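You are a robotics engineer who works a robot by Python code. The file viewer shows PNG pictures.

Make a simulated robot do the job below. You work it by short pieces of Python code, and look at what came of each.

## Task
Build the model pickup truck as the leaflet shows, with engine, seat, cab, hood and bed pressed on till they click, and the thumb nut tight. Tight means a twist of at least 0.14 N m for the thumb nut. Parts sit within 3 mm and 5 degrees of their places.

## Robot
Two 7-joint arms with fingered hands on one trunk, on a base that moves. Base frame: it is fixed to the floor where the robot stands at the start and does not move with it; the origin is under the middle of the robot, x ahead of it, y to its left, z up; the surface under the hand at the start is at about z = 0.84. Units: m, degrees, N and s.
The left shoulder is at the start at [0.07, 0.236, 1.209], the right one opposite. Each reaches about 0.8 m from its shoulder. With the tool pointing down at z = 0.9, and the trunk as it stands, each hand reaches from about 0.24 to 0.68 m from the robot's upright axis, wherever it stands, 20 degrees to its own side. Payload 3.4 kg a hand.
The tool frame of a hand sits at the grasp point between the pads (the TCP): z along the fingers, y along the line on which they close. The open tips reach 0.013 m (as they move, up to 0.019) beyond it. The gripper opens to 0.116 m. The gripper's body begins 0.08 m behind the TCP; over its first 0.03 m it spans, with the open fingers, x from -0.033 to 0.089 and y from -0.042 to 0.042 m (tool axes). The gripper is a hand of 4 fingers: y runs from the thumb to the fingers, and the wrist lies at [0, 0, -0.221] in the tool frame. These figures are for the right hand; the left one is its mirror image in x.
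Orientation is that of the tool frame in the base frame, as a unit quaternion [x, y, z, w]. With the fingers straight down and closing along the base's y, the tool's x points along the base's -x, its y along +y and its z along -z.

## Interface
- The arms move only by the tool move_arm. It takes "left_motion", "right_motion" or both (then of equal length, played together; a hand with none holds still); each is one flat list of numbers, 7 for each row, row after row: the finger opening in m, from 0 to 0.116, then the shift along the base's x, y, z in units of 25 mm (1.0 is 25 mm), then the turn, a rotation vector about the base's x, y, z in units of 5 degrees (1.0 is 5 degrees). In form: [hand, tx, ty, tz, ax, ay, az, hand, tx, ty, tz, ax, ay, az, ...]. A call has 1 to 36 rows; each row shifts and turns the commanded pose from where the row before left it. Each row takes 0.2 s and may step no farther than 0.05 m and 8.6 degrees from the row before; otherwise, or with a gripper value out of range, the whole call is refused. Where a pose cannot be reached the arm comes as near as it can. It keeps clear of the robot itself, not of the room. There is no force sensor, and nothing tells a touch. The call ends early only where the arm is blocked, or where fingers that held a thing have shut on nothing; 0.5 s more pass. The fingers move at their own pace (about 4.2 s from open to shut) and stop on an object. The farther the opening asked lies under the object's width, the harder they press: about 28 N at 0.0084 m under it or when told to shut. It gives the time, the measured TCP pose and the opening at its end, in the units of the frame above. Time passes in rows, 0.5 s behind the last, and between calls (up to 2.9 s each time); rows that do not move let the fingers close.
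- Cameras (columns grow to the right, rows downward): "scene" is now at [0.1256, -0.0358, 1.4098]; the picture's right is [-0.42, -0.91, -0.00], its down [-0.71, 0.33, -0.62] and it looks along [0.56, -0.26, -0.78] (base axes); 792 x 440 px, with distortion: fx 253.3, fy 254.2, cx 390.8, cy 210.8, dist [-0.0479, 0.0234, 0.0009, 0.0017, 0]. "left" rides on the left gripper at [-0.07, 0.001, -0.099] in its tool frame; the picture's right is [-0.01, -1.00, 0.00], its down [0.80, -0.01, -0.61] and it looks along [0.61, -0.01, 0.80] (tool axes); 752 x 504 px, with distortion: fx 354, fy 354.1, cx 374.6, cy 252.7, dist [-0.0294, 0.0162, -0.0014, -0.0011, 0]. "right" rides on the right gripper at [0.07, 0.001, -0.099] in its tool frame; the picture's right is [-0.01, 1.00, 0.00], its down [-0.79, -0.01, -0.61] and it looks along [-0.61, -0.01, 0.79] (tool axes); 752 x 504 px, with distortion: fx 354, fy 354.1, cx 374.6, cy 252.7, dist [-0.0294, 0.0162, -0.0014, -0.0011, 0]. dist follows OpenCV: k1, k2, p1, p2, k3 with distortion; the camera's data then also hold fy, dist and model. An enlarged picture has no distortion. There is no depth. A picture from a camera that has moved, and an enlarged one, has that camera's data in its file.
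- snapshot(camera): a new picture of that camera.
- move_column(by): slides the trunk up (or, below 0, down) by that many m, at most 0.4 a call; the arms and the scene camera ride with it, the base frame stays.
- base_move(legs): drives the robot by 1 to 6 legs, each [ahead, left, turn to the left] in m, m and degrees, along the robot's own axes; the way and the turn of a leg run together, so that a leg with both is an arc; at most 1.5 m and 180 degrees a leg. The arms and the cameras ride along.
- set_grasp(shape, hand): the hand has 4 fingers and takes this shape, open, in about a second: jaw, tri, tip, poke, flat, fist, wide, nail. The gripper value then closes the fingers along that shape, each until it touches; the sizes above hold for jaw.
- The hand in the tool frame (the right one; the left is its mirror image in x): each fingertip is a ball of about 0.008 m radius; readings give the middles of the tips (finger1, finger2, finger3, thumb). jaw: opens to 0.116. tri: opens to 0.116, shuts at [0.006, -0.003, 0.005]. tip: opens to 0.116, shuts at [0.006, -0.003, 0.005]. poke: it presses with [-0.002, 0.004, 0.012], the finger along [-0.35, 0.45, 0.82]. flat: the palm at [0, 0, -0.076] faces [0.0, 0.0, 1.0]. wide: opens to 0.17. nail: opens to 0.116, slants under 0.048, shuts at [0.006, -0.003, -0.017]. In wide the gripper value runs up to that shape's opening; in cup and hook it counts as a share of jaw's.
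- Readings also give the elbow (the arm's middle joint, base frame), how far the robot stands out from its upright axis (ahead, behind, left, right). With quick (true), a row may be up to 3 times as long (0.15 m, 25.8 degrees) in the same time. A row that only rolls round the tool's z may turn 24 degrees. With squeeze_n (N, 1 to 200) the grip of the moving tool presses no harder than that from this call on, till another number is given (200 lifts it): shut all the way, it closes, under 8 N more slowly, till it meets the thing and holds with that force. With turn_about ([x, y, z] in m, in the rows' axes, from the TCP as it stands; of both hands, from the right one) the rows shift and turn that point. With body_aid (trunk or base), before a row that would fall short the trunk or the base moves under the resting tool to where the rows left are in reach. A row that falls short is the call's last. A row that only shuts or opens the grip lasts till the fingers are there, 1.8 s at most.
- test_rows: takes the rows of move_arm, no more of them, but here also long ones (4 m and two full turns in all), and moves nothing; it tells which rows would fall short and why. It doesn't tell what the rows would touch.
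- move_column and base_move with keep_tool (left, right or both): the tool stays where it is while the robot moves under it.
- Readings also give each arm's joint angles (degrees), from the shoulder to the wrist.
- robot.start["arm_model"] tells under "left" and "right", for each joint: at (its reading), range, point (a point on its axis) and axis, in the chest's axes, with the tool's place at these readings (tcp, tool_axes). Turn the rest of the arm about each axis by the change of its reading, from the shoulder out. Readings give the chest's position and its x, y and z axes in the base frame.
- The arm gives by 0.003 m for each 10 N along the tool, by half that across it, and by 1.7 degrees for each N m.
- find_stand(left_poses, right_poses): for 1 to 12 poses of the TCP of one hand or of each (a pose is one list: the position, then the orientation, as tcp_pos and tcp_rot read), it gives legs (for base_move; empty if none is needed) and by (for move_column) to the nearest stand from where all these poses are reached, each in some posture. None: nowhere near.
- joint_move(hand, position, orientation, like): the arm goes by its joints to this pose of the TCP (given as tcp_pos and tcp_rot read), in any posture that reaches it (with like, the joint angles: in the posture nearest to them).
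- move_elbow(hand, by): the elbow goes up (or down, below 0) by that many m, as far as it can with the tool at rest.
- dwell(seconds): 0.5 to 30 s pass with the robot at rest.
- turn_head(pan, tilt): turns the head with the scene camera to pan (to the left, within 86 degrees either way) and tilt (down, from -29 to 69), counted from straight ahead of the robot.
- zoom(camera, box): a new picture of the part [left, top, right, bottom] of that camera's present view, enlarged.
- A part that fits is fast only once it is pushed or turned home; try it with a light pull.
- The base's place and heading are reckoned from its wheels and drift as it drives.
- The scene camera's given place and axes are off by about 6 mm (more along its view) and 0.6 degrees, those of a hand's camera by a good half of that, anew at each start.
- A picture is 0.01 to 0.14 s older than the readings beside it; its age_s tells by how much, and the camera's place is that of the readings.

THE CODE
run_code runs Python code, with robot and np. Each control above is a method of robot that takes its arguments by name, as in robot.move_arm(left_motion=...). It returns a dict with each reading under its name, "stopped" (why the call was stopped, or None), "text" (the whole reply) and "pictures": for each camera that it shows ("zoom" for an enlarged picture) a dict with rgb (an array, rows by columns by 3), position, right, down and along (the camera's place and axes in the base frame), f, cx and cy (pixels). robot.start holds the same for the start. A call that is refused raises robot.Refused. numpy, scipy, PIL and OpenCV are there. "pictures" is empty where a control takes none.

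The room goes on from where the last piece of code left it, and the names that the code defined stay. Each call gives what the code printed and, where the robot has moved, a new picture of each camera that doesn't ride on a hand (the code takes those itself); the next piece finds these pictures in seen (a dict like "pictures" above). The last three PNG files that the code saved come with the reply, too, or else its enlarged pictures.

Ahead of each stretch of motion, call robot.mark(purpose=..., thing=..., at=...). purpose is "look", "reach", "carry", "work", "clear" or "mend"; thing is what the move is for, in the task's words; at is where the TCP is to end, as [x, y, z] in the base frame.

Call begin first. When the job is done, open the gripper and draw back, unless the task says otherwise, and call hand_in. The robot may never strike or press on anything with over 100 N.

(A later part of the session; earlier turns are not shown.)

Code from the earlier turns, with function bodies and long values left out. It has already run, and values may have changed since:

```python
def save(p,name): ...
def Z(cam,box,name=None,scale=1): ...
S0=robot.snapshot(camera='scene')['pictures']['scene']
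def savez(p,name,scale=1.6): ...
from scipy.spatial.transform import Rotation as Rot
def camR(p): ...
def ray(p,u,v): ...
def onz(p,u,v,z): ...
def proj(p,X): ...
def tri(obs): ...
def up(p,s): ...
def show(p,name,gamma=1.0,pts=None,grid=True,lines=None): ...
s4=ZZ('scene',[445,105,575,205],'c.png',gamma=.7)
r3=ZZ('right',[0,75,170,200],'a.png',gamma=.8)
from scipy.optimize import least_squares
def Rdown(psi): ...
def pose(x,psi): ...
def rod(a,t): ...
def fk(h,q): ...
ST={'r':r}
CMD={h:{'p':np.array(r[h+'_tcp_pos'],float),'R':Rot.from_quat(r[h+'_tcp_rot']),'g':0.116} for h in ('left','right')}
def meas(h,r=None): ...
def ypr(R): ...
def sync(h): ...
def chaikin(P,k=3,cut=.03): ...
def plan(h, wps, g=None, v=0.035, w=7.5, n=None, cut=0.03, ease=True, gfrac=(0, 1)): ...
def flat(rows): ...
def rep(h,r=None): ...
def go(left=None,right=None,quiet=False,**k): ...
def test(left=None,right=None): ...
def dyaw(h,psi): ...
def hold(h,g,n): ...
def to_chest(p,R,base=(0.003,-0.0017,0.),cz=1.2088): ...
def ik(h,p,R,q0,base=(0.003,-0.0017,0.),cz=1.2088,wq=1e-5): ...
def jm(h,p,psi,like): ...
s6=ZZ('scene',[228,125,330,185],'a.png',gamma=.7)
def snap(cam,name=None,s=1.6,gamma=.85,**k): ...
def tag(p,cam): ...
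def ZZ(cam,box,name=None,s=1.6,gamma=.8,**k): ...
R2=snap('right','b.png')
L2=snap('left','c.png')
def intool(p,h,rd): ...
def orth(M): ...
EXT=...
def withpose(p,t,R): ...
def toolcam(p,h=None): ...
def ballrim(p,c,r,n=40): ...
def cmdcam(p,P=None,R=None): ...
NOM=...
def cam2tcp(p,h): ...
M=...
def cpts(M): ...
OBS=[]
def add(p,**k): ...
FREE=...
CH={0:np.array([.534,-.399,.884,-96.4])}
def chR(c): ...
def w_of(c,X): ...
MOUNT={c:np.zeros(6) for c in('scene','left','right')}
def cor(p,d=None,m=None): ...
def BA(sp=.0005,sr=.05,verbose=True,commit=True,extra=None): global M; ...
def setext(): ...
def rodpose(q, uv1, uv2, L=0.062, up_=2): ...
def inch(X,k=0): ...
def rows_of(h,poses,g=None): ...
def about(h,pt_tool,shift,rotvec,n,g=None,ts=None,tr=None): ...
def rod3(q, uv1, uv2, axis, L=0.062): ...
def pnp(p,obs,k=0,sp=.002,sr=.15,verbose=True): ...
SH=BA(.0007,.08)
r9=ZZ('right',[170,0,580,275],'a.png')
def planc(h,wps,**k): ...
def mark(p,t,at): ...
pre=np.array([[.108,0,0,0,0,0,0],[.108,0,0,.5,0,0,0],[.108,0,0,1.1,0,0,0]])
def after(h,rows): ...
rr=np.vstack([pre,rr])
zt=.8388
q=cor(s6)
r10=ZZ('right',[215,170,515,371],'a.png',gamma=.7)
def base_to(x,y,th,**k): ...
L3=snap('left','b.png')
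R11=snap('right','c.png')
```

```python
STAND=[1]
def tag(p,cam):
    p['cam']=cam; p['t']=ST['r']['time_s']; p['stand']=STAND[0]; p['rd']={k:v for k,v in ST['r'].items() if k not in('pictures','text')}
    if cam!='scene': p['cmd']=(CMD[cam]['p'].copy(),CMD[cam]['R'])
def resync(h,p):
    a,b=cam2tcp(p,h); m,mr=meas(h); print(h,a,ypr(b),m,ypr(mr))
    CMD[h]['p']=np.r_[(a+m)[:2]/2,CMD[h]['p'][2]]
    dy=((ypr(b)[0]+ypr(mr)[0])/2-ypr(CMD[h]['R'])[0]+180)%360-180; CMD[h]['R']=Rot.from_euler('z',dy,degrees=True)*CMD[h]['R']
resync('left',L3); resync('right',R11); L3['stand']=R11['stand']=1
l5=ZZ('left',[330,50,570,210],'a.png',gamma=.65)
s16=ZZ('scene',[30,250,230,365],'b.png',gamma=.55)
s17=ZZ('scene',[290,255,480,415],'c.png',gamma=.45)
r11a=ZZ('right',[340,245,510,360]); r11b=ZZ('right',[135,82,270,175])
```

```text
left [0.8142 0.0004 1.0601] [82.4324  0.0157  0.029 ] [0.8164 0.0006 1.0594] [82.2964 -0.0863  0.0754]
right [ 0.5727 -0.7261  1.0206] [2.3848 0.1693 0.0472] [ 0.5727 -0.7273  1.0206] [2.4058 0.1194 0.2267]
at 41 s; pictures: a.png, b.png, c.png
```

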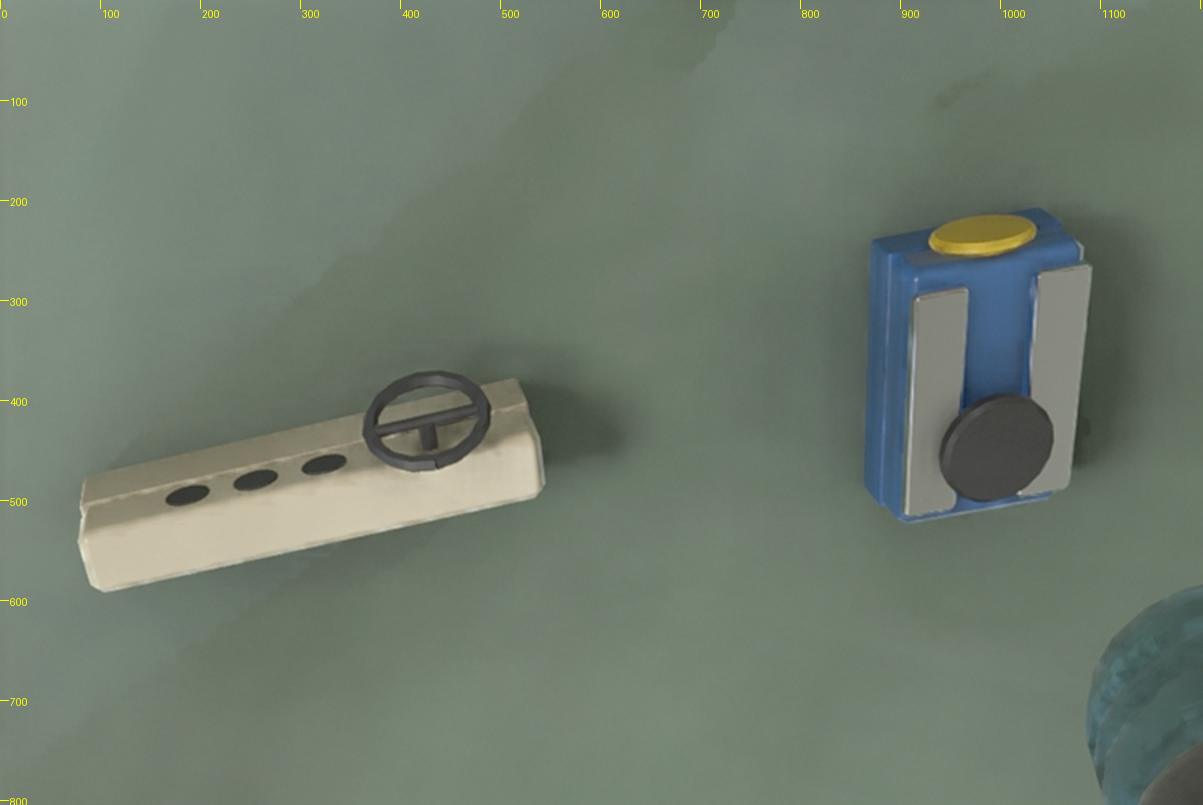

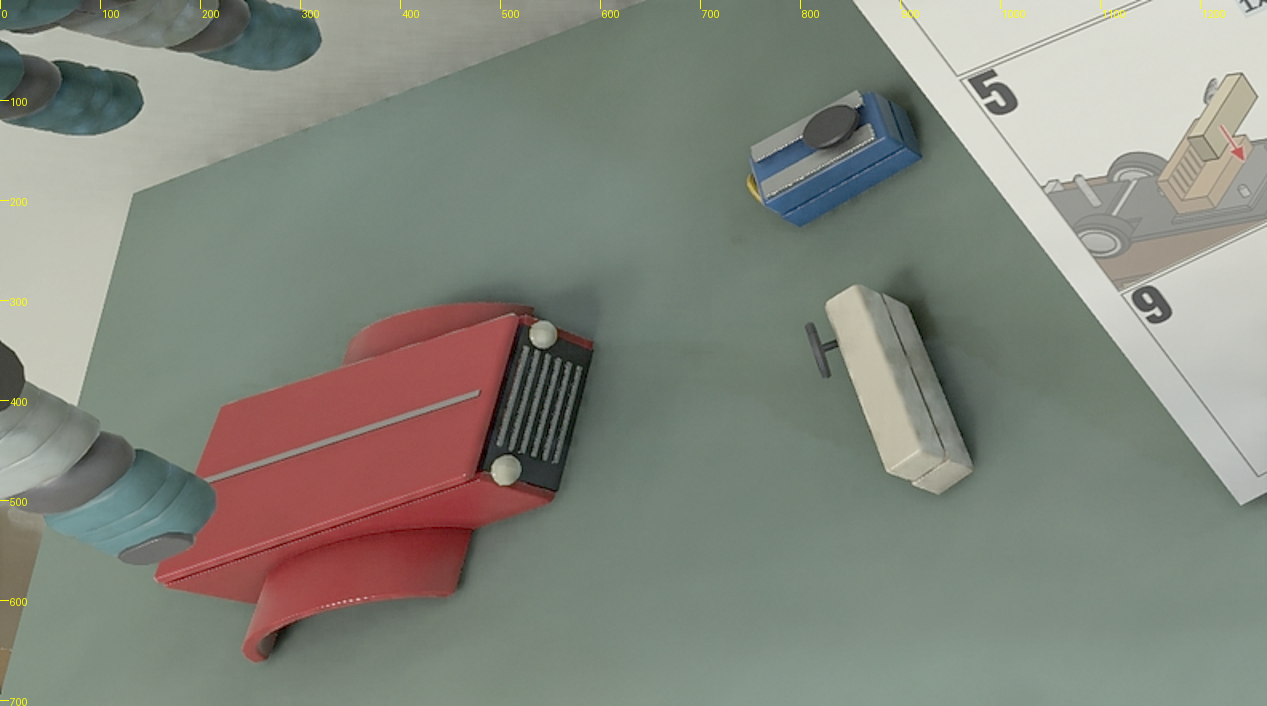

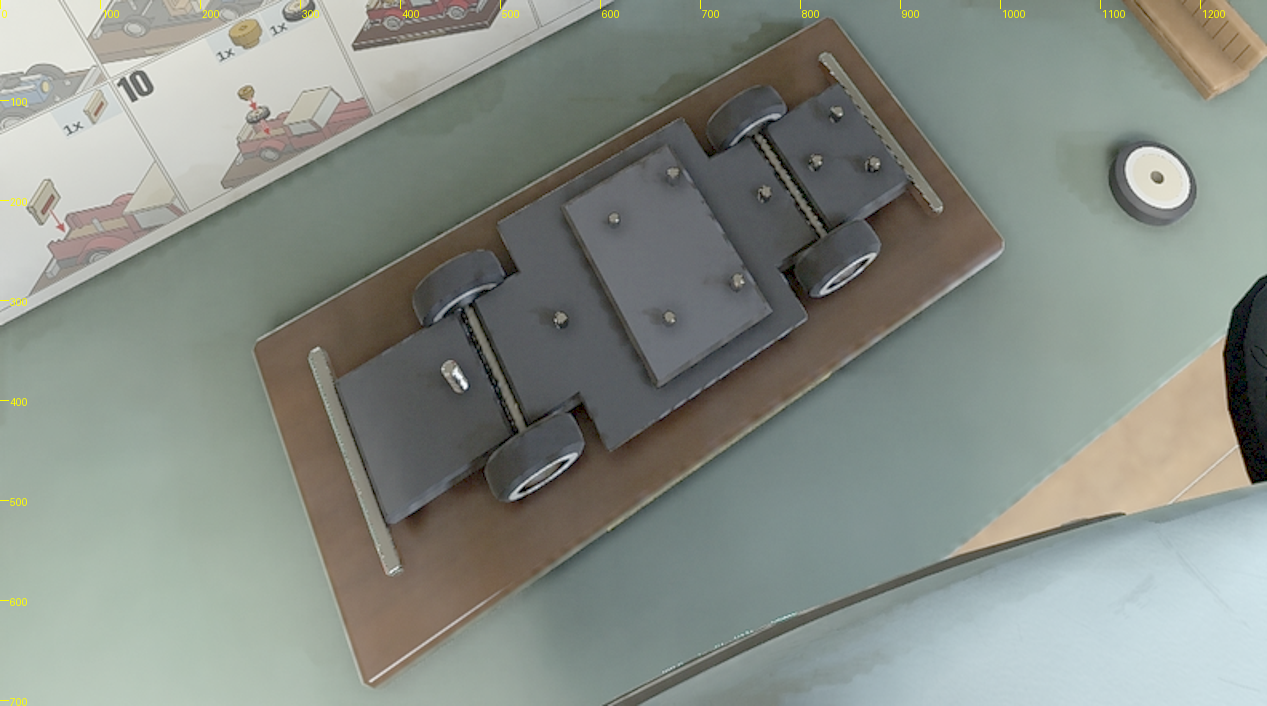

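```python
ZT=[.8388]
def BA(sp=.0007,sr=.08,verbose=True,commit=True):
    global M,SH
    shots=sorted({(p['cam'],p['t']) for p,_,_,_ in OBS}); mk=list(M); fk_=list(FREE); ck=list(CH); cams=list(MOUNT)
    x0=np.r_[[M[k] for k in mk],np.ravel([FREE[k] for k in fk_]),np.ravel([CH[k] for k in ck]),np.ravel([MOUNT[c] for c in cams]),np.ravel([SH.get(k,np.zeros(6)) for k in shots]),ZT[0]]
    def un(x):
        i=len(mk); m=dict(zip(mk,x[:i])); f=dict(zip(fk_,x[i:i+3*len(fk_)].reshape(-1,3))); i+=3*len(fk_)
        c=dict(zip(ck,x[i:i+4*len(ck)].reshape(-1,4))); i+=4*len(ck); mo=dict(zip(cams,x[i:i+18].reshape(-1,6))); i+=18
        return m,f,c,mo,dict(zip(shots,x[i:-1].reshape(-1,6))),x[-1]
    groups={}
    for p,n,u,v in OBS: groups.setdefault(id(p),({k:v_ for k,v_ in p.items() if k not in('rgb','rd')},[]))[1].append((n,u,v))
    def res(x,det=False):
        m,f,c,mo,sh,z=un(x); D=cpts(m); out=[];names=[]; R0_=chR(c[0]).as_matrix()
        for n in f: D[n]=R0_.T@(f[n]-c[0][:3])
        Rm={k:chR(c[k]).as_matrix() for k in c}
        for p,l in groups.values():
            q=cor(p,sh[(p['cam'],p['t'])],mo[p['cam']]); k=p.get('stand',0)
            X=np.array([D[n] for n,_,_ in l])@Rm[k].T+c[k][:3]
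            out.append((proj(q,X)-np.array([(u,v) for _,u,v in l])).ravel()/1.2); names+=[(p['cam'],p['t'],n) for n,_,_ in l]
        o=np.concatenate(out)
        if det: return names,o.reshape(-1,2)*1.2
        o=np.sign(o)*np.sqrt(2*2.25*(np.sqrt(1+o*o/2.25)-1))
        pr=[(np.array([m[k] for k in mk])-x0[:len(mk)])/.01]
        for cam in cams:
            s=(.005,np.radians(.5)) if cam=='scene' else (.0025,np.radians(.28)); pr+= [mo[cam][:3]/s[0],mo[cam][3:]/s[1]]
        for k in shots: pr+=[sh[k][:3]/sp,sh[k][3:]/np.radians(sr)]
        pr.append((np.array([f[k][2] for k in('a1F','a1N','a2F','a2N')])-z-.021)/.0002)
        pr.append((np.array([f[k][2] for k in f if k.startswith('t_')])-z-.0002)/.0002)
        pr.append((np.ravel([f[k] for k in fk_])-np.ravel([FREE[k] for k in fk_]))/.1)
        for k in ck[1:]: pr.append((c[k]-c[0])/[.02,.02,.0002,2])
        for h,p,us in (('right',R2,(603.5,604)),('left',L2,(589.5,589.5))):
            sx=1 if h=='right' else -1
            q=withpose(p,NOM[h]['t']+NOM[h]['R']@mo[h][:3],NOM[h]['R']@Rot.from_rotvec(mo[h][3:]).as_matrix())
            pr.append((proj(q,[[sx*.019,0,.003],[-sx*.019,0,.003]])[:,0]-us)/1.)
        return np.concatenate([o]+pr)
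    s=least_squares(res,x0,x_scale='jac',method='lm',xtol=1e-6,ftol=1e-5); m,f,c,mo,sh,z=un(s.x)
    sd=un(np.sqrt(np.diag(np.linalg.inv(s.jac.T@s.jac))))
    names,e=res(s.x,True); print('cost',round(s.cost,1),'rms px',e.std().round(2),'n',len(e),'table',z)
    if verbose:
        print({k:float(round(v*1e3,2)) for k,v in m.items()}); print(f); print(c)
        for cam in cams: print(cam,(mo[cam][:3]*1e3).round(2),np.degrees(mo[cam][3:]).round(2),'sd',(sd[3][cam][:3]*1e3).round(2),np.degrees(sd[3][cam][3:]).round(2))
        print([(n,x.round(1)) for n,x in zip(names,e) if np.abs(x).max()>3])
    if commit: M=m; FREE.update(f); CH.update(c); MOUNT.update(mo); SH=sh; ZT[0]=z; setext()
CH[1]=CH[0].copy()
add(r10,engR=(181,449),dashN=(365,424),dashF=(305,594),seatN=(520,464),seatF=(453,608),bedpin=(655,571),stud=(862,711),plFF=(206,594),plRF=(601,689),cfFN=(360,310),cfRN=(633,387),labF=(347,61),labR=(848,226))
add(s17,hoodN=(874,163),hoodF=(837,113),engF=(816,160),engR=(765,192),dashN=(738,281),dashF=(673,172),seatN=(669,318),seatF=(614,218),bedpin=(560,318),stud=(450,368),plRF=(497,224),plFF=(681,118),spare=(1157,177))
add(s4,spare=(783,616.5)); add(r3,spare=(835.5,236)); FREE['spare']=np.array([.411,-.638,.855])
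add(s6,t_eFN=(788,345),t_eRN=(926,302),efil=(846,219),t_dRN=(972,610),t_dFN=(1012,595))
add(s16,t_eFN=(799,227),t_eRN=(922,156),efil=(830,125),t_dRN=(938,495),t_dFN=(973,471))
add(l5,t_eFN=(872,240),t_eRN=(864,486),t_eFF=(1042,207),efil=(1000,449),t_dRN=(85,477),t_dRF=(518,378))
for n,x in dict(t_eFN=[.924,-.015,zt],t_eRN=[.928,-.059,zt],t_eFF=[.954,-.013,zt],efil=[.94,-.045,.87],t_dRN=[.784,-.04,zt],t_dFN=[.785,-.051,zt],t_dRF=[.86,-.035,zt]).items(): FREE[n]=np.array(x)
import time; t0=time.time(); BA(); print(time.time()-t0,EXT)
def now(X,k=None): return w_of(CH[STAND[0] if k is None else k],inch(X,0))
for n in('t_eFN','t_eRN','t_eFF','efil','t_dRN','t_dFN','t_dRF'): print(n,now(FREE[n]))
```

```text
cost 109.2 rms px 0.95 n 181 table 0.8379431371568852
{'wb': 79.96, 'gw': 3.51, 'hw': 29.86, 'ch': 1.48, 'gd': 7.23, 'xr': -51.74, 'xf': 51.42, 'pw': 54.48, 'bedx': -45.21, 'pinz': 7.7, 'studx': -95.01, 'studz': 33.83, 'e1': 64.85, 'e2': 94.66, 'hx': 118.13, 'hy': 15.01, 'dx': 29.92, 'dy': 27.94, 'dz': 15.47, 'sx': -4.15, 'sy': 24.97, 'sz': 11.38, 'cr': -22.55, 'cf': 38.07, 'cw': 44.81, 'cz': 4.07, 'rear': -142.26, 'front': 131.9}
{'a1F': array([ 0.5491, -0.0879,  0.859 ]), 'a1N': array([ 0.4879, -0.0814,  0.8589]), 'a2F': array([ 0.5199, -0.1628,  0.8589]), 'a2N': array([ 0.4581, -0.156 ,  0.8589]), 'labR': array([ 0.4648, -0.3252,  0.8437]), 'labF': array([ 0.4508, -0.4446,  0.8457]), 'nut': array([0.5284, 0.1486, 0.8594]), 'spare': array([ 0.4174, -0.6431,  0.8533]), 't_eFN': array([ 0.9233, -0.0132,  0.8381]), 't_eRN': array([ 0.9265, -0.0568,  0.8382]), 't_eFF': array([ 0.9514, -0.0112,  0.8381]), 'efil': array([ 0.9398, -0.0421,  0.8646]), 't_dRN': array([ 0.7828, -0.0381,  0.8381]), 't_dFN': array([ 0.784 , -0.0497,  0.8382]), 't_dRF': array([ 0.8628, -0.0294,  0.8381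])}
{0: array([  0.5323,  -0.3985,   0.8868, -96.2884]), 1: array([  0.5342,  -0.4025,   0.8867, -96.4984])}
scene [-0.46 -2.25 -1.83] [ 0.02 -0.03 -0.32] sd [1.36 1.42 1.31] [0.11 0.11 0.08]
left [ 2.27 -0.8   0.72] [ 0.21  0.2  -0.18] sd [0.33 1.27 1.2 ] [0.2  0.13 0.11]
right [-1.91 -1.85 -2.01] [-0.35  0.33 -0.11] sd [0.23 0.75 0.81] [0.07 0.08 0.07]
[(('scene', 0.0, 'cfRN'), array([-3.6, -1.7])), (('right', 0.0, 'plFN'), array([-0.1, -3.5])), (('right', 14.4, 'rgFr'), array([-3.2,  0.9])), (('right', 17.3, 'plRF'), array([0.2, 3.1])), (('right', 37.5, 'cfFN'), array([-1.5, -3.4]))]
4.277326583862305 {'right': {'t': array([ 0.0724, -0.0011, -0.0995]), 'R': array([[-0.0042, -0.7902, -0.6129],
       [ 1.    , -0.0063,  0.0013],
       [-0.0049, -0.6129,  0.7902]])}, 'left': {'t': array([-0.0702, -0.0013, -0.0975]), 'R': array([[-0.0115,  0.7972,  0.6036],
       [-0.9999, -0.0084, -0.008 ],
       [-0.0013, -0.6037,  0.7972]])}}
t_eFN [ 0.9267 -0.0186  0.8381]
t_eRN [ 0.9297 -0.0622  0.8381]
t_eFF [ 0.9548 -0.0167  0.8381]
efil [ 0.943  -0.0476  0.8646]
t_dRN [ 0.786  -0.043   0.8381]
t_dFN [ 0.7872 -0.0546  0.8381]
t_dRF [ 0.8661 -0.0346  0.8381]
at 41 s; pictures: none, as the robot has not moved
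```

```python
zt=ZT[0]
ec=(now(FREE['t_eRN'])+now(FREE['t_eFF']))/2; psi=93.9
T=np.r_[ec[:2],zt+.0145+.005]
mark('reach','engine',T)
ll=planc('left',[(T+[-.01,.004,.09],dyaw('left',psi)),(T+[0,0,.04],dyaw('left',psi)),Rdown(psi)],g=.046,v=.025)
print(len(ll)); r=go(left=ll)
l6=ZZ('left',[230,60,520,254],'a.png',gamma=.65); L4=snap('left','b.png')
```

```text
11
left t 43.4 pos [ 0.9426 -0.0405  0.8972] err mm [ 0.4 -1.1 -0.2] ypr [93.65 -0.16  0.17] cmd [93.9  0.  -0. ] w 0.0457 q [75.8, 43.9, -82.1, 60.3, -98.1, 82.9, 32.6]
at 43 s; pictures: scene, a.png, b.png
```

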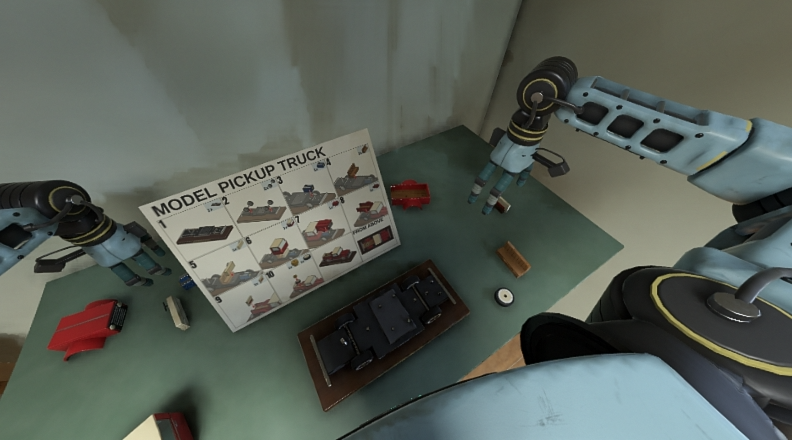

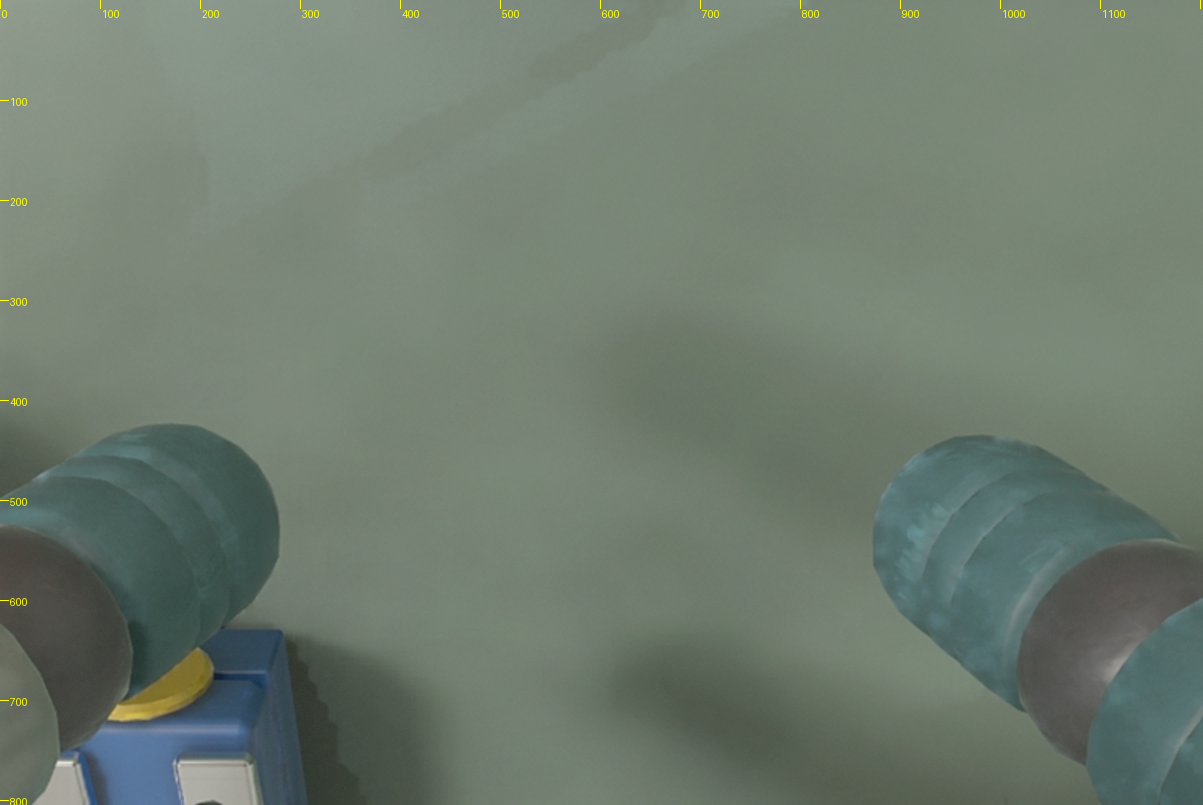

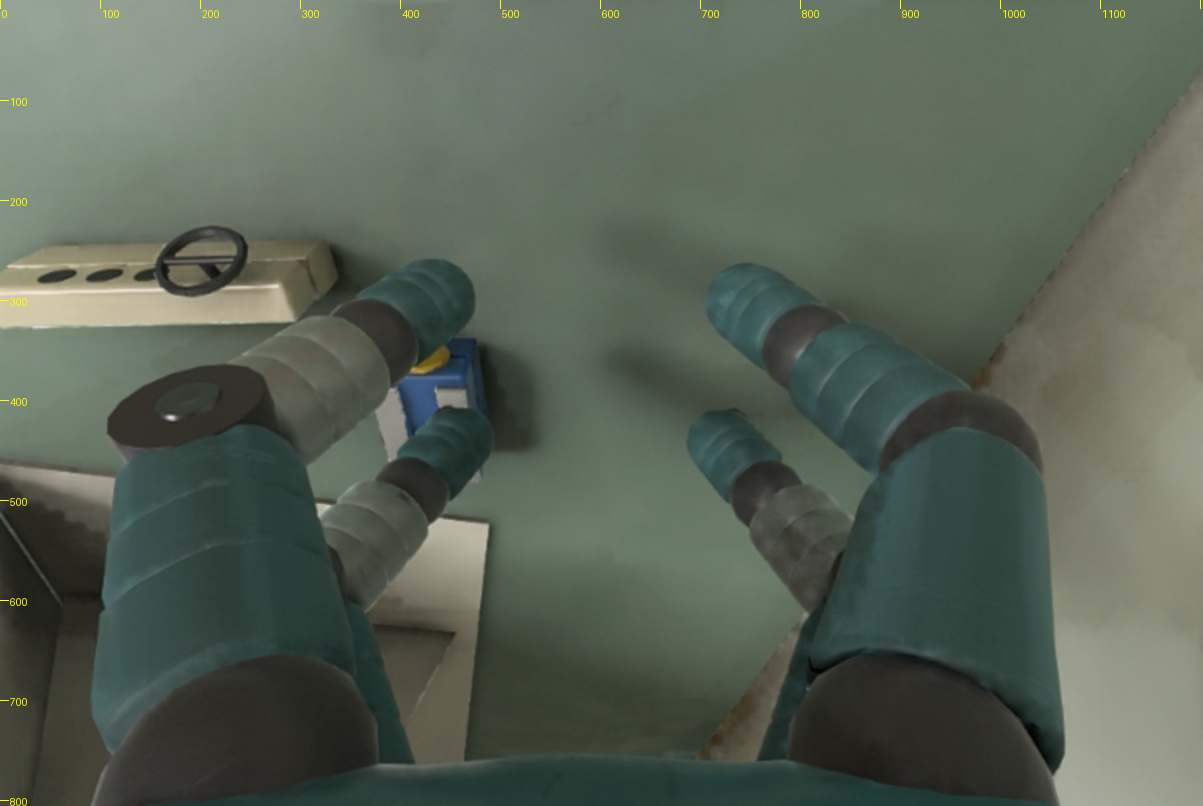

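```python
s18=ZZ('scene',[100,195,260,345],'a.png',gamma=.55); s19=ZZ('scene',[30,250,230,365],'b.png',gamma=.55)
l7=ZZ('left',[0,120,330,341],'c.png',gamma=.65)
print('engine FF',onz(cor(l6),283,630,zt),'was',now(FREE['t_eFF']))
print(ST['r']['text'])
```

```text
engine FF [ 0.9066 -0.0664  0.8379] was [ 0.9548 -0.0167  0.8381]
time_s: 43.4
left_tcp_pos: [0.9426, -0.0405, 0.8972]
left_tcp_rot: [0.729, -0.684, 0.0, -0.002]
left_gripper_width: 0.0457
left_shape: jaw
left_fingertips: [[-0.019, 0.031, 0.0049], [0.019, 0.0309, 0.0055], [0.0189, -0.0311, 0.005], [-0.0201, -0.0302, 0.0056]]
left_joint angles: [75.8, 43.9, -82.1, 60.3, -98.1, 82.9, 32.6]
left_elbow: [0.6621, 0.0772, 1.1589]
right_tcp_pos: [0.5732, -0.7273, 1.0204]
right_tcp_rot: [-0.021, 1.0, 0.002, -0.001]
right_gripper_width: 0.1078
right_shape: tip
right_fingertips: [[0.0194, 0.0634, 0.0046], [-0.019, 0.0622, 0.0049], [-0.0187, -0.0617, 0.0047], [0.0194, -0.0617, 0.0052]]
right_joint angles: [74.0, 93.0, -68.2, 119.4, -86.4, 94.6, 101.8]
right_elbow: [0.2724, -0.7772, 1.2173]
left joints allow a turn about the tool's z of: [200.0, -140.0]
trunk travel left (down, up): [-0.716, 0.224]
robot x, y, heading: [0.2994, -0.2614, -12.4]
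stands out: [0.65, 0.263, 0.469, 0.573]
chest position: [0.3017, -0.2564, 1.2096]
chest axes: [[0.9761, -0.2173, -0.0025], [0.2173, 0.9761, 0.0004], [0.0023, -0.0009, 1.0]]
head pan, tilt: [-25.0, 51.3]
at 43 s; pictures: a.png, b.png, c.png
```

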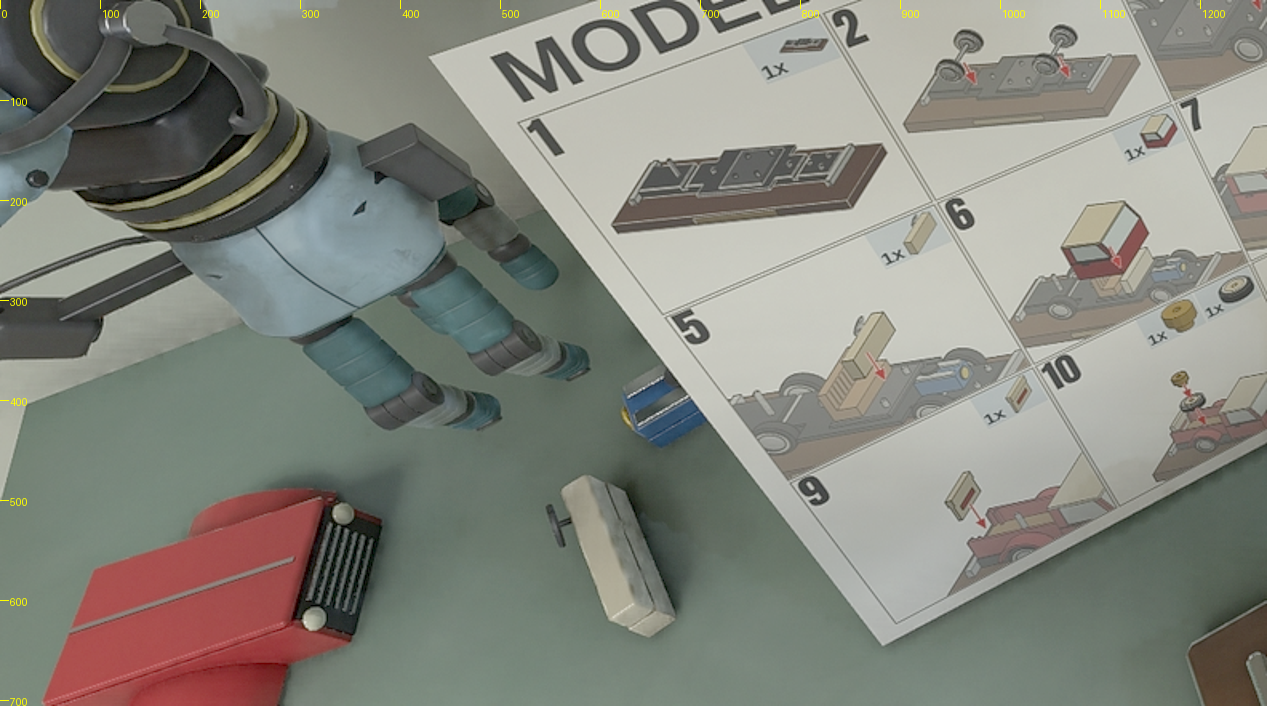

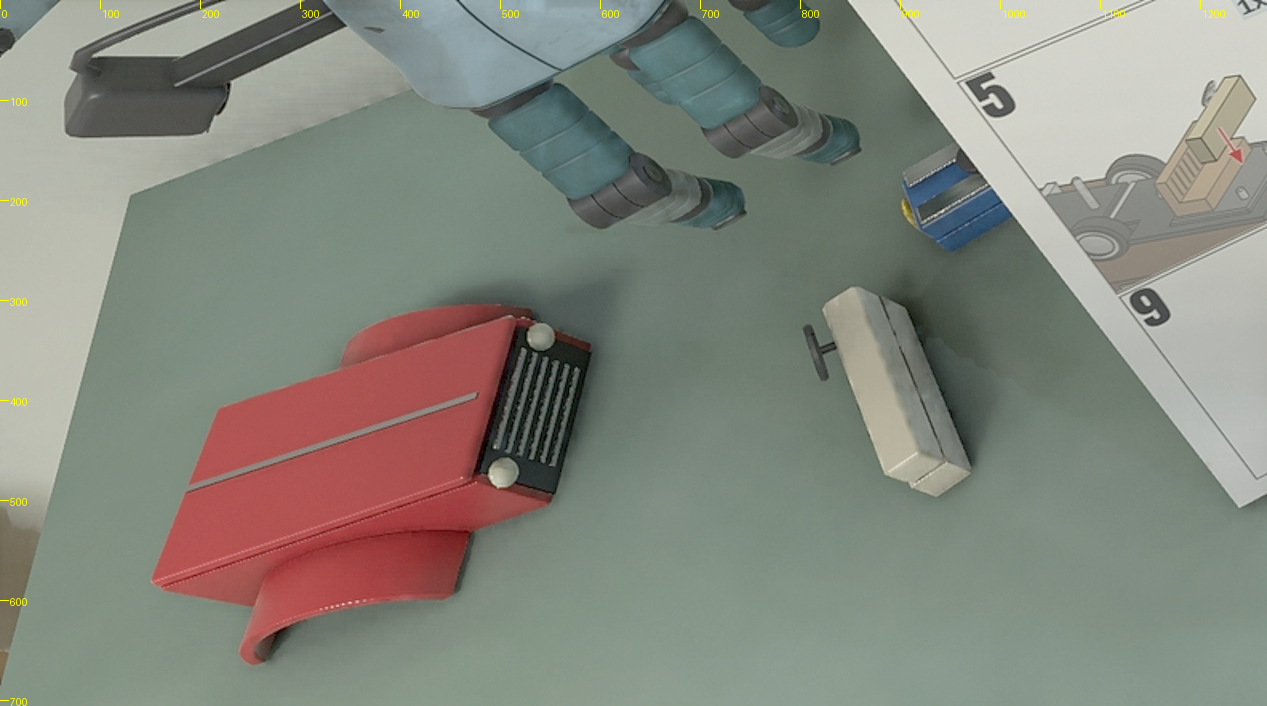

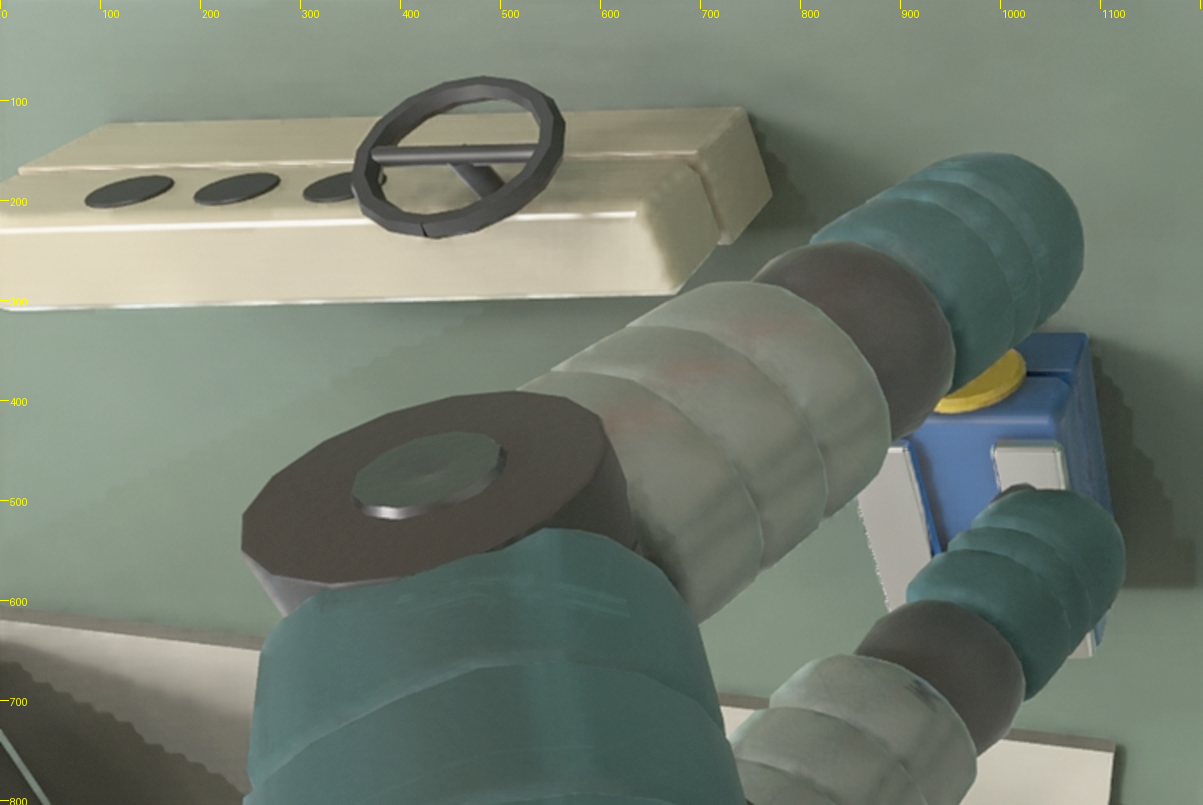

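```python
def to0(q,k):
    # camera of stand k expressed in the present stand's frame
    K=STAND[0]; Rz=chR(CH[K])*chR(CH[k]).inv()
    return withpose(q,w_of(CH[K],inch(q['position'],k)),Rz.as_matrix()@camR(q))
def C(p): return to0(cor(p,SH.get((p['cam'],p['t']))),p.get('stand',0))
print('leaf TL',tri([(C(s18),429,57),(C(S0),313.5,78)]),'BL',onz(C(s18),883,645,zt+.003),'foot',onz(C(l7),1115,745,zt+.002))
print('strut foot',onz(C(L4),455,632,zt+.003),onz(C(L4),63,605,zt+.003))
eFF=onz(C(l6),283,630,zt); eFN=onz(C(s19),950,252,zt); print(eFF,eFN,onz(C(l6),220,630,zt),onz(C(l6),305,800,zt), onz(C(l7),1104,640,zt))
print('dash',onz(C(l7),742,107,zt),onz(C(l7),101,124,zt),now(FREE['t_dRF']),now(FREE['t_dRN']))
T=np.r_[eFF[:2]+(ec-now(FREE['t_eFF']))[:2],zt+.0195]; print(T)
q,e=ik('left',T,Rdown(93.9),ST['r']['left_joint angles'],base=(.3017,-.2564,-12.5)); pts=fk('left',q)[2]; print(q,Rot.from_euler('z',-12.5,degrees=True).apply(pts)+[.3017,-.2564,1.209])
```

```text
leaf TL (array([ 0.8623, -0.1458,  1.1052]), [0.0004183971573965795, 0.0004183971573968748]) BL [ 0.7175 -0.1282  0.8409] foot [ 0.9077 -0.1504  0.8399]
strut foot [ 0.8878 -0.2323  0.8409] [ 0.7066 -0.2241  0.8409]
[ 0.9066 -0.0664  0.8379] [ 0.8813 -0.0643  0.8379] [ 0.8988 -0.067   0.8379] [ 0.9082 -0.0926  0.8379] [ 0.9064 -0.1263  0.8379]
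dash [ 0.8651 -0.0368  0.8379] [ 0.7841 -0.0453  0.8379] [ 0.8661 -0.0346  0.8381] [ 0.786  -0.043   0.8381]
[ 0.8941 -0.0891  0.8574]
[  70.8853   45.2207  -84.1535   74.0642 -100.8626   79.0304   45.6235] [[ 0.404  -0.1038  1.209 ]
 [ 0.4185 -0.0385  1.2089]
 [ 0.4845  0.0064  1.19  ]
 [ 0.6536  0.0874  1.1422]
 [ 0.7428  0.0457  1.1184]
 [ 0.8941 -0.0891  1.0791]
 [ 0.894  -0.0891  1.0241]]
at 43 s; pictures: none, as the robot has not moved
```

```python
add(l7,t_dRF=(742,107),t_dRN=(101,124)); BA(verbose=False)
eFFt=onz(cmdcam(l6),283,630,zt); print(eFFt, onz(C(l6),283,630,zt))
ec2=eFFt+Rot.from_euler('z',3.9,degrees=True).apply([-.014,-.022,0]); 
Re=Rot.from_rotvec(Rot.from_euler('z',3.9,degrees=True).apply([-4,0,0]),degrees=True)*Rdown(93.9)
T=ec2+[0,0,.014]-Re.apply([0,0,.005]); print(T,Re.apply([0,0,-.221]))
mark('reach','engine',T)
c=CMD['left']['p'].copy()
a=planc('left',[(T+[0,0,.032],0),Re],v=.025,n=5)
with after('left',a): b=rows_of('left',[(T+[0,0,z],Re) for z in(.022,.010,.003,0)])
r=go(left=np.vstack([a,b]))
l8=ZZ('left',[220,120,520,330],'a.png',gamma=.65); s20=ZZ('scene',[70,175,260,345],'b.png',gamma=.55)
```

```text
cost 110.7 rms px 0.95 n 183 table 0.8381481907833904
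[ 0.9073 -0.064   0.8379] [ 0.907  -0.065   0.8379]
[ 0.8948 -0.0866  0.8569] [-0.001   0.0154  0.2205]
left t 45.6 pos [ 0.895  -0.088   0.8573] err mm [ 0.2 -1.4  0.4] ypr [93.8  -0.28 -3.56] cmd [93.89 -0.27 -3.99] w 0.0457 q [69.5, 48.1, -82.2, 75.6, -98.8, 76.6, 43.5]
at 46 s; pictures: scene, a.png, b.png
```

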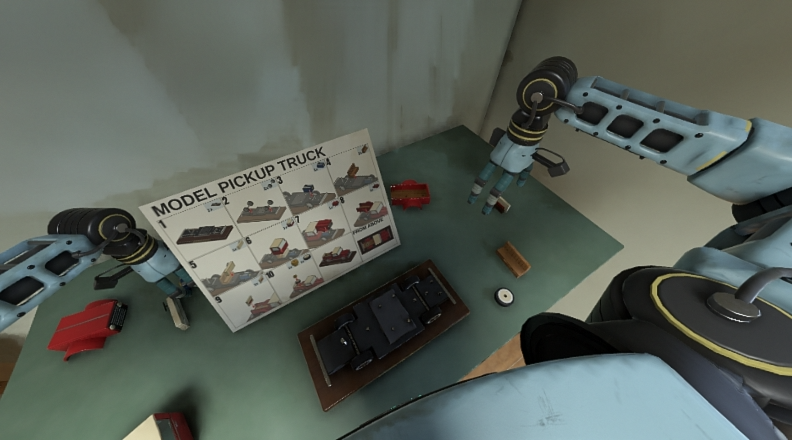

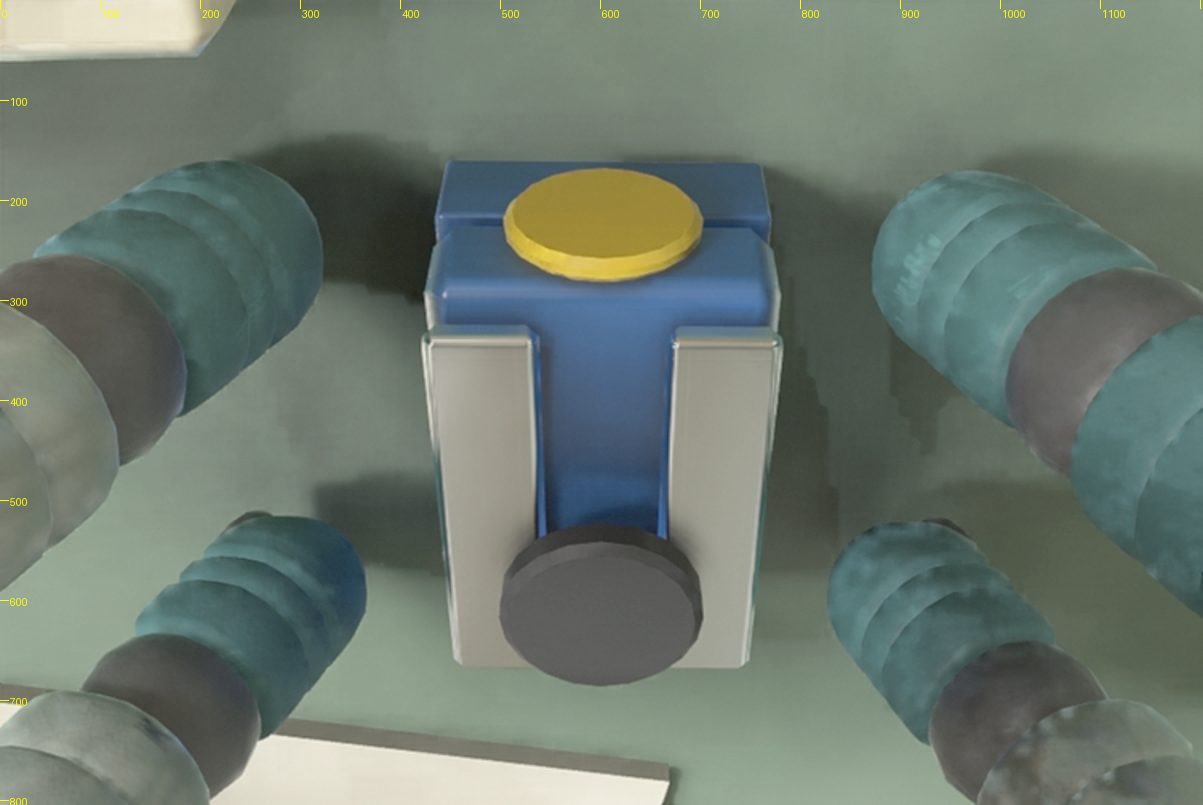

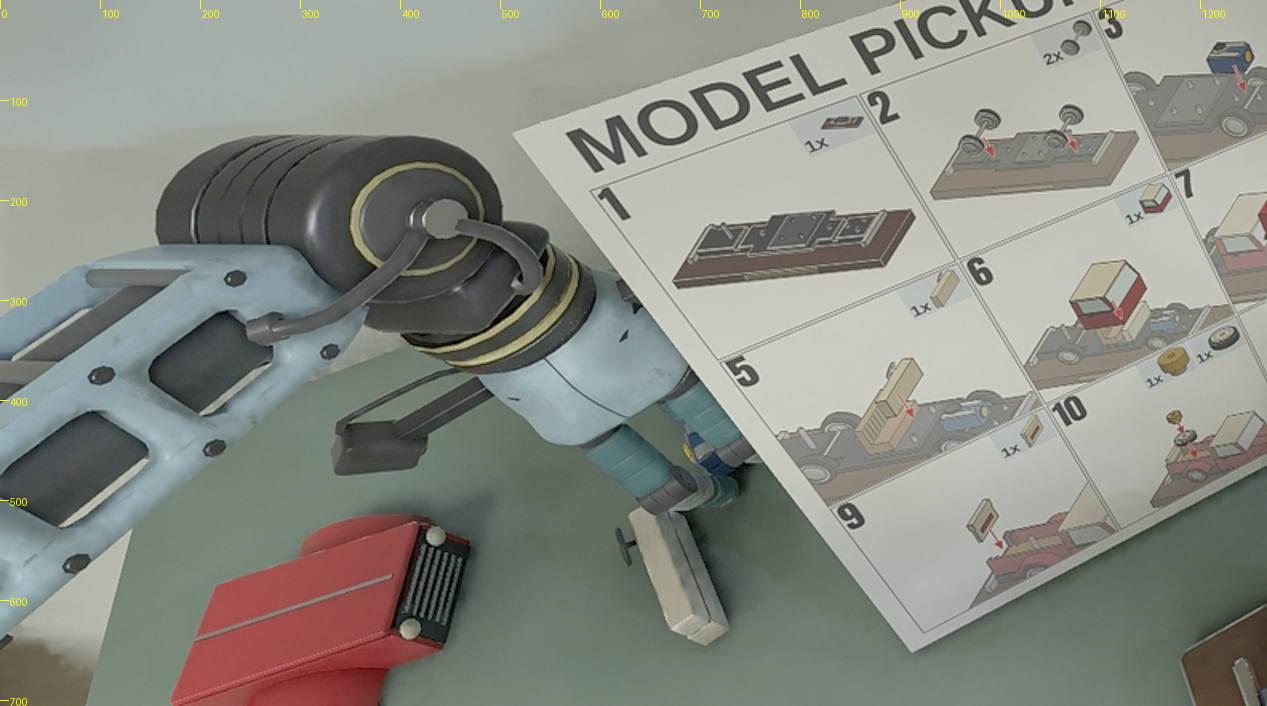

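```python
q=cmdcam(l8)
a,b=onz(q,448,160,zt),onz(q,762,164,zt); print(a,b,np.linalg.norm(a-b))
a,b=rodpose(q,(447,160),(763,164),.028); print(a,b); f=(a+b)/2
ey=(b-a)/np.linalg.norm(b-a); ex=np.array([-ey[1],ey[0],0])
def balls(q,uvL,uvR,sep,r=.008):
    o,d1=ray(q,*uvL); o,d2=ray(q,*uvR); h=np.arccos(d1@d2)/2; m=(d1+d2)/np.linalg.norm(d1+d2)
    return o+m*(sep/2*np.cos(h)-r)/np.sin(h)
for uvL,uvR in (((323,266),(872,277)),((367,590),(828,596))):
    X=balls(q,uvL,uvR,.0617); Xt_=balls(toolcam(l8),uvL,uvR,.0617); print('tool',Xt_,'eng frame X',(X-f)@ex+.022,'h',X[2]-f[2])
for x in(-.019,.019):
    X=CMD['left']['p']+CMD['left']['R'].apply([x,0,.005]); print((X-f)@ex+.022,X[2]-f[2],proj(q,X))
```

```text
[ 0.8802 -0.0661  0.8379] [ 0.9081 -0.0643  0.8379] 0.027971435011052776
[ 0.8802 -0.0659  0.8385] [ 0.9081 -0.064   0.8385]
tool [-0.0188 -0.0004  0.0037] eng frame X 0.018929713470304636 h 0.013354694057580274
tool [ 0.0164 -0.0004  0.004 ] eng frame X -0.016255310367230734 h 0.015567887649820977
0.019001501170222552 0.012086618817958583 [[594.3037 262.6939]]
-0.018905737289342826 0.014737364820235355 [[594.1333 605.8905]]
at 46 s; pictures: none, as the robot has not moved
```

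```python
r=go(left=hold('left',.019,1)); print(r['left_fingertips'])
l9=ZZ('left',[220,120,520,330],'a.png',gamma=.65)
```

```text
left t 46.8 pos [ 0.8951 -0.0878  0.857 ] err mm [ 0.3 -1.2  0.1] ypr [93.96 -0.37 -3.64] cmd [93.89 -0.27 -3.99] w 0.0263 q [69.4, 48.2, -82.2, 75.6, -98.8, 76.5, 43.6]
[[-0.0191, 0.0187, 0.0037], [0.0188, 0.0197, 0.0043], [0.0191, -0.0183, 0.0036], [-0.0184, -0.0189, 0.0024]]
at 47 s; pictures: scene, a.png
```

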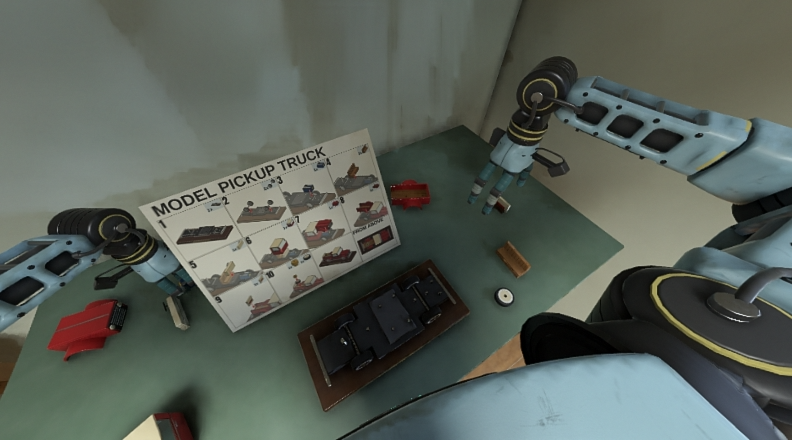

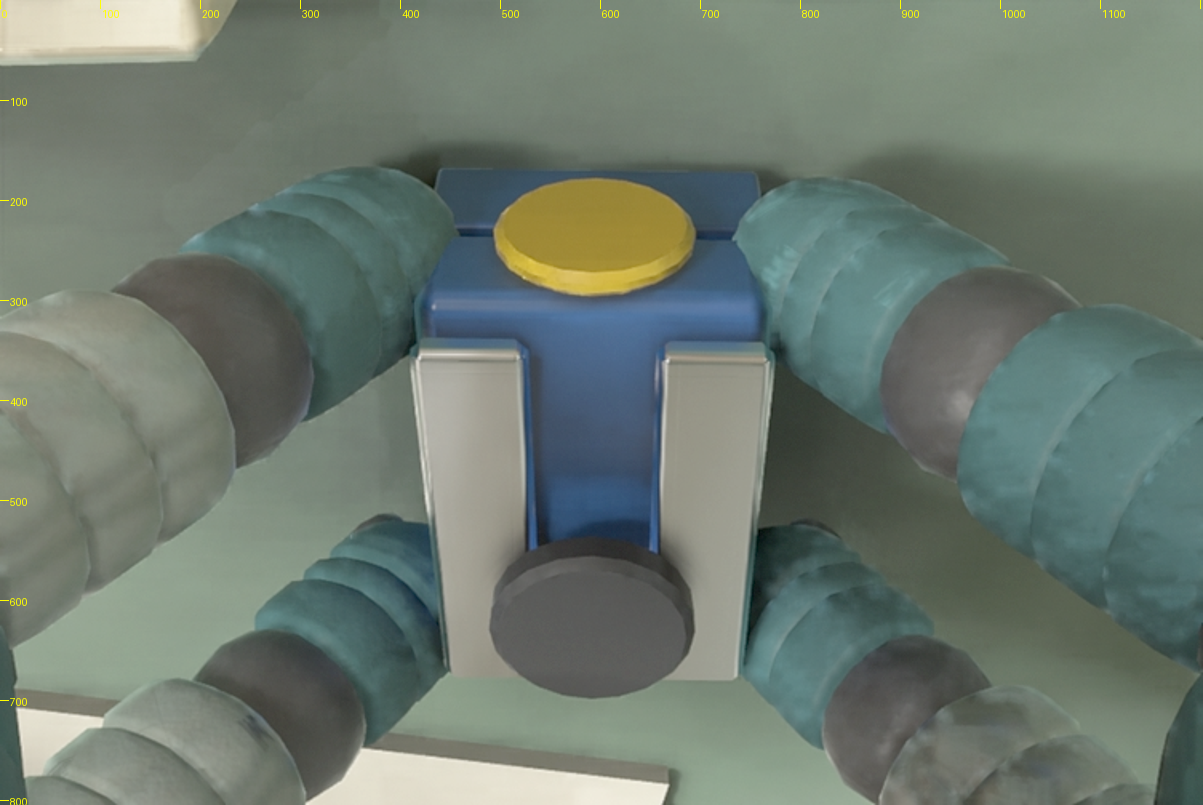

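```python
def marg(h,p,psi,base,cz=1.2088):
    best=None
    for q7 in(-90,0,90):
        q,e=ik(h,p,Rdown(psi),[80,40,-85,90,-95,88,q7],base=base,cz=cz)
        if best is None or e<best[1]-1e-5: best=(q,e)
    return best
ch=CH[1]
for base in ((.17,-.27,-20),(.17,-.30,-16),(.15,-.28,-24)):
    print(base)
    for h,n,p,ps in (('left','eng',w_of(ch,[.08,0,.02])+[0,-.015,0],-96.5),('left','dashpick',[.826,-.045,.865],6),('left','dashplace',w_of(ch,[.03,0,.03]),-6.5),('left','cabpick',[.59,.025,.88],10),('left','cabplace',w_of(ch,[.008,0,.04]),83.5),
       ('right','seatpick',[.465,-.735,.875],0),('right','seatplace',w_of(ch,[-.015,0,.04]),173.5)):
        q,e=marg(h,p,ps,base); print('  ',n,q.round(0),round(e,4))
```

```text
(0.17, -0.27, -20)
   eng [  78.   -2.  -91.   78. -102.   87.  -86.] 0.0
   dashpick [ 72.  54. -85.  61. -95.  77. -57.] 0.0
   dashplace [  73.   12.  -85.   96. -107.   93.    6.] 0.0
   cabpick [  73.  105.  -98.  127. -101.   69.  -36.] 0.0
   cabplace [  58.   13.  -69.  101. -119.  107.   92.] 0.0
   seatpick [  70.   70.  -86.  104. -100.   77.  105.] 0.0
   seatplace [  75.   17.  -87.  102. -104.   92.  -19.] 0.0
(0.17, -0.3, -16)
   eng [  78.   -1.  -92.   82. -102.   87.  -87.] 0.0
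   dashpick [ 73.  48. -84.  53. -95.  78. -63.] 0.0
   dashplace [  72.   13.  -85.   99. -107.   93.    4.] 0.0
   cabpick [  73.  101.  -96.  122. -100.   69.  -41.] 0.0
   cabplace [  58.   14.  -70.  104. -118.  107.   89.] 0.0
   seatpick [  70.   76.  -88.  112. -101.   75.  112.] 0.0
   seatplace [  75.   16.  -86.  104. -104.   93.  -13.] 0.0
(0.15, -0.28, -24)
   eng [  78.    7.  -91.   84. -101.   87.  -85.] 0.0
   dashpick [ 72.  58. -84.  57. -93.  77. -61.] 0.0
   dashplace [  73.   21.  -84.  100. -106.   92.    6.] 0.0
   cabpick [ 74. 110. -99. 124. -99.  67. -40.] 0.0
   cabplace [  61.   23.  -70.  105. -114.  103.   93.] 0.0
   seatpick [  69.   59.  -84.   97. -102.   80.  105.] 0.0
   seatplace [  77.    7.  -87.   91. -103.   91.  -24.] 0.0
at 47 s; pictures: none, as the robot has not moved
```

```python
Teng=w_of(CH[1],[M['wb'],0,.019]); mark('carry','engine',Teng)
c=CMD['left']['p'].copy()
ll=planc('left',[(c+[0,.004,.07],0),([.83,-.04,.96],-12),([.688,-.11,.97],-45)],cut=.03)
print(len(ll)); r=go(left=ll)
l10=ZZ('left',[220,120,520,330],'a.png',gamma=.65)
assert r['left_gripper_width']>.02 and not r['stopped']
r=base_to(.16,-.29,-19); STAND[0]=2; CH[2]=CH[1].copy()
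L5=snap('left'); R12=snap('right','b.png'); resync('left',L5); resync('right',R12)
def zbox(cam,X,half,aspect=None):
    p=robot.snapshot(camera=cam)['pictures'][cam]; u,v=proj(p,X)[0]; H,W=p['rgb'].shape[:2]; hv=half*H/W
    u=np.clip(u,half,W-half); v=np.clip(v,hv,H-hv); return [u-half,v-hv,u+half,v+hv]
s21=ZZ('scene',zbox('scene',CH[2][:3],95))
D=cpts(M); pins=['hoodN','hoodF','engF','engR','dashN','dashF','seatN','seatF','bedpin','stud']
show(s21,'c.png',.5); print(dict(zip(pins,proj(cor(s21),w_of(CH[2],[D[n] for n in pins])).round(0))))
```

```text
11
left t 49.8 pos [ 0.6886 -0.1108  0.9705] err mm [ 0.6 -0.8  0.5] ypr [48.74  2.78 -3.02] cmd [48.97  2.63 -3.02] w 0.0263 q [75.8, 72.7, -78.6, 132.9, -91.2, 89.1, 31.1]
left t 51.6 pos [ 0.5587 -0.1858  0.9704] err mm [-2.3 -2.1  0.4] ypr [41.79  2.79 -2.66] cmd [41.77  2.99 -2.66] w 0.0261 q [75.7, 72.8, -78.6, 133.0, -91.2, 88.9, 31.0]
right t 51.6 pos [ 0.3707 -0.7842  1.021 ] err mm [ 1.4 -3.1  1. ] ypr [-4.59 -0.    0.11] cmd [-4.8  0.   0. ] w 0.1078 q [74.1, 92.9, -68.1, 119.3, -86.3, 94.8, 101.8]
[0.1565, -0.2852, -19.5] None
left [ 0.5587 -0.1847  0.9692] [42.0488  2.9744 -2.8986] [ 0.5587 -0.1858  0.9704] [41.7941  2.788  -2.6595]
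right [ 0.3701 -0.7844  1.0205] [-4.4833  0.1089  0.1736] [ 0.3707 -0.7842  1.021 ] [-4.5858 -0.0046  0.1145]
{'hoodN': array([961., 180.]), 'hoodF': array([914., 122.]), 'engF': array([882., 186.]), 'engR': array([809., 233.]), 'dashN': array([757., 343.]), 'dashF': array([675., 220.]), 'seatN': array([662., 402.]), 'seatF': array([591., 288.]), 'bedpin': array([512., 423.]), 'stud': array([330., 490.])}
at 52 s; pictures: scene, a.png, b.png, c.png
```

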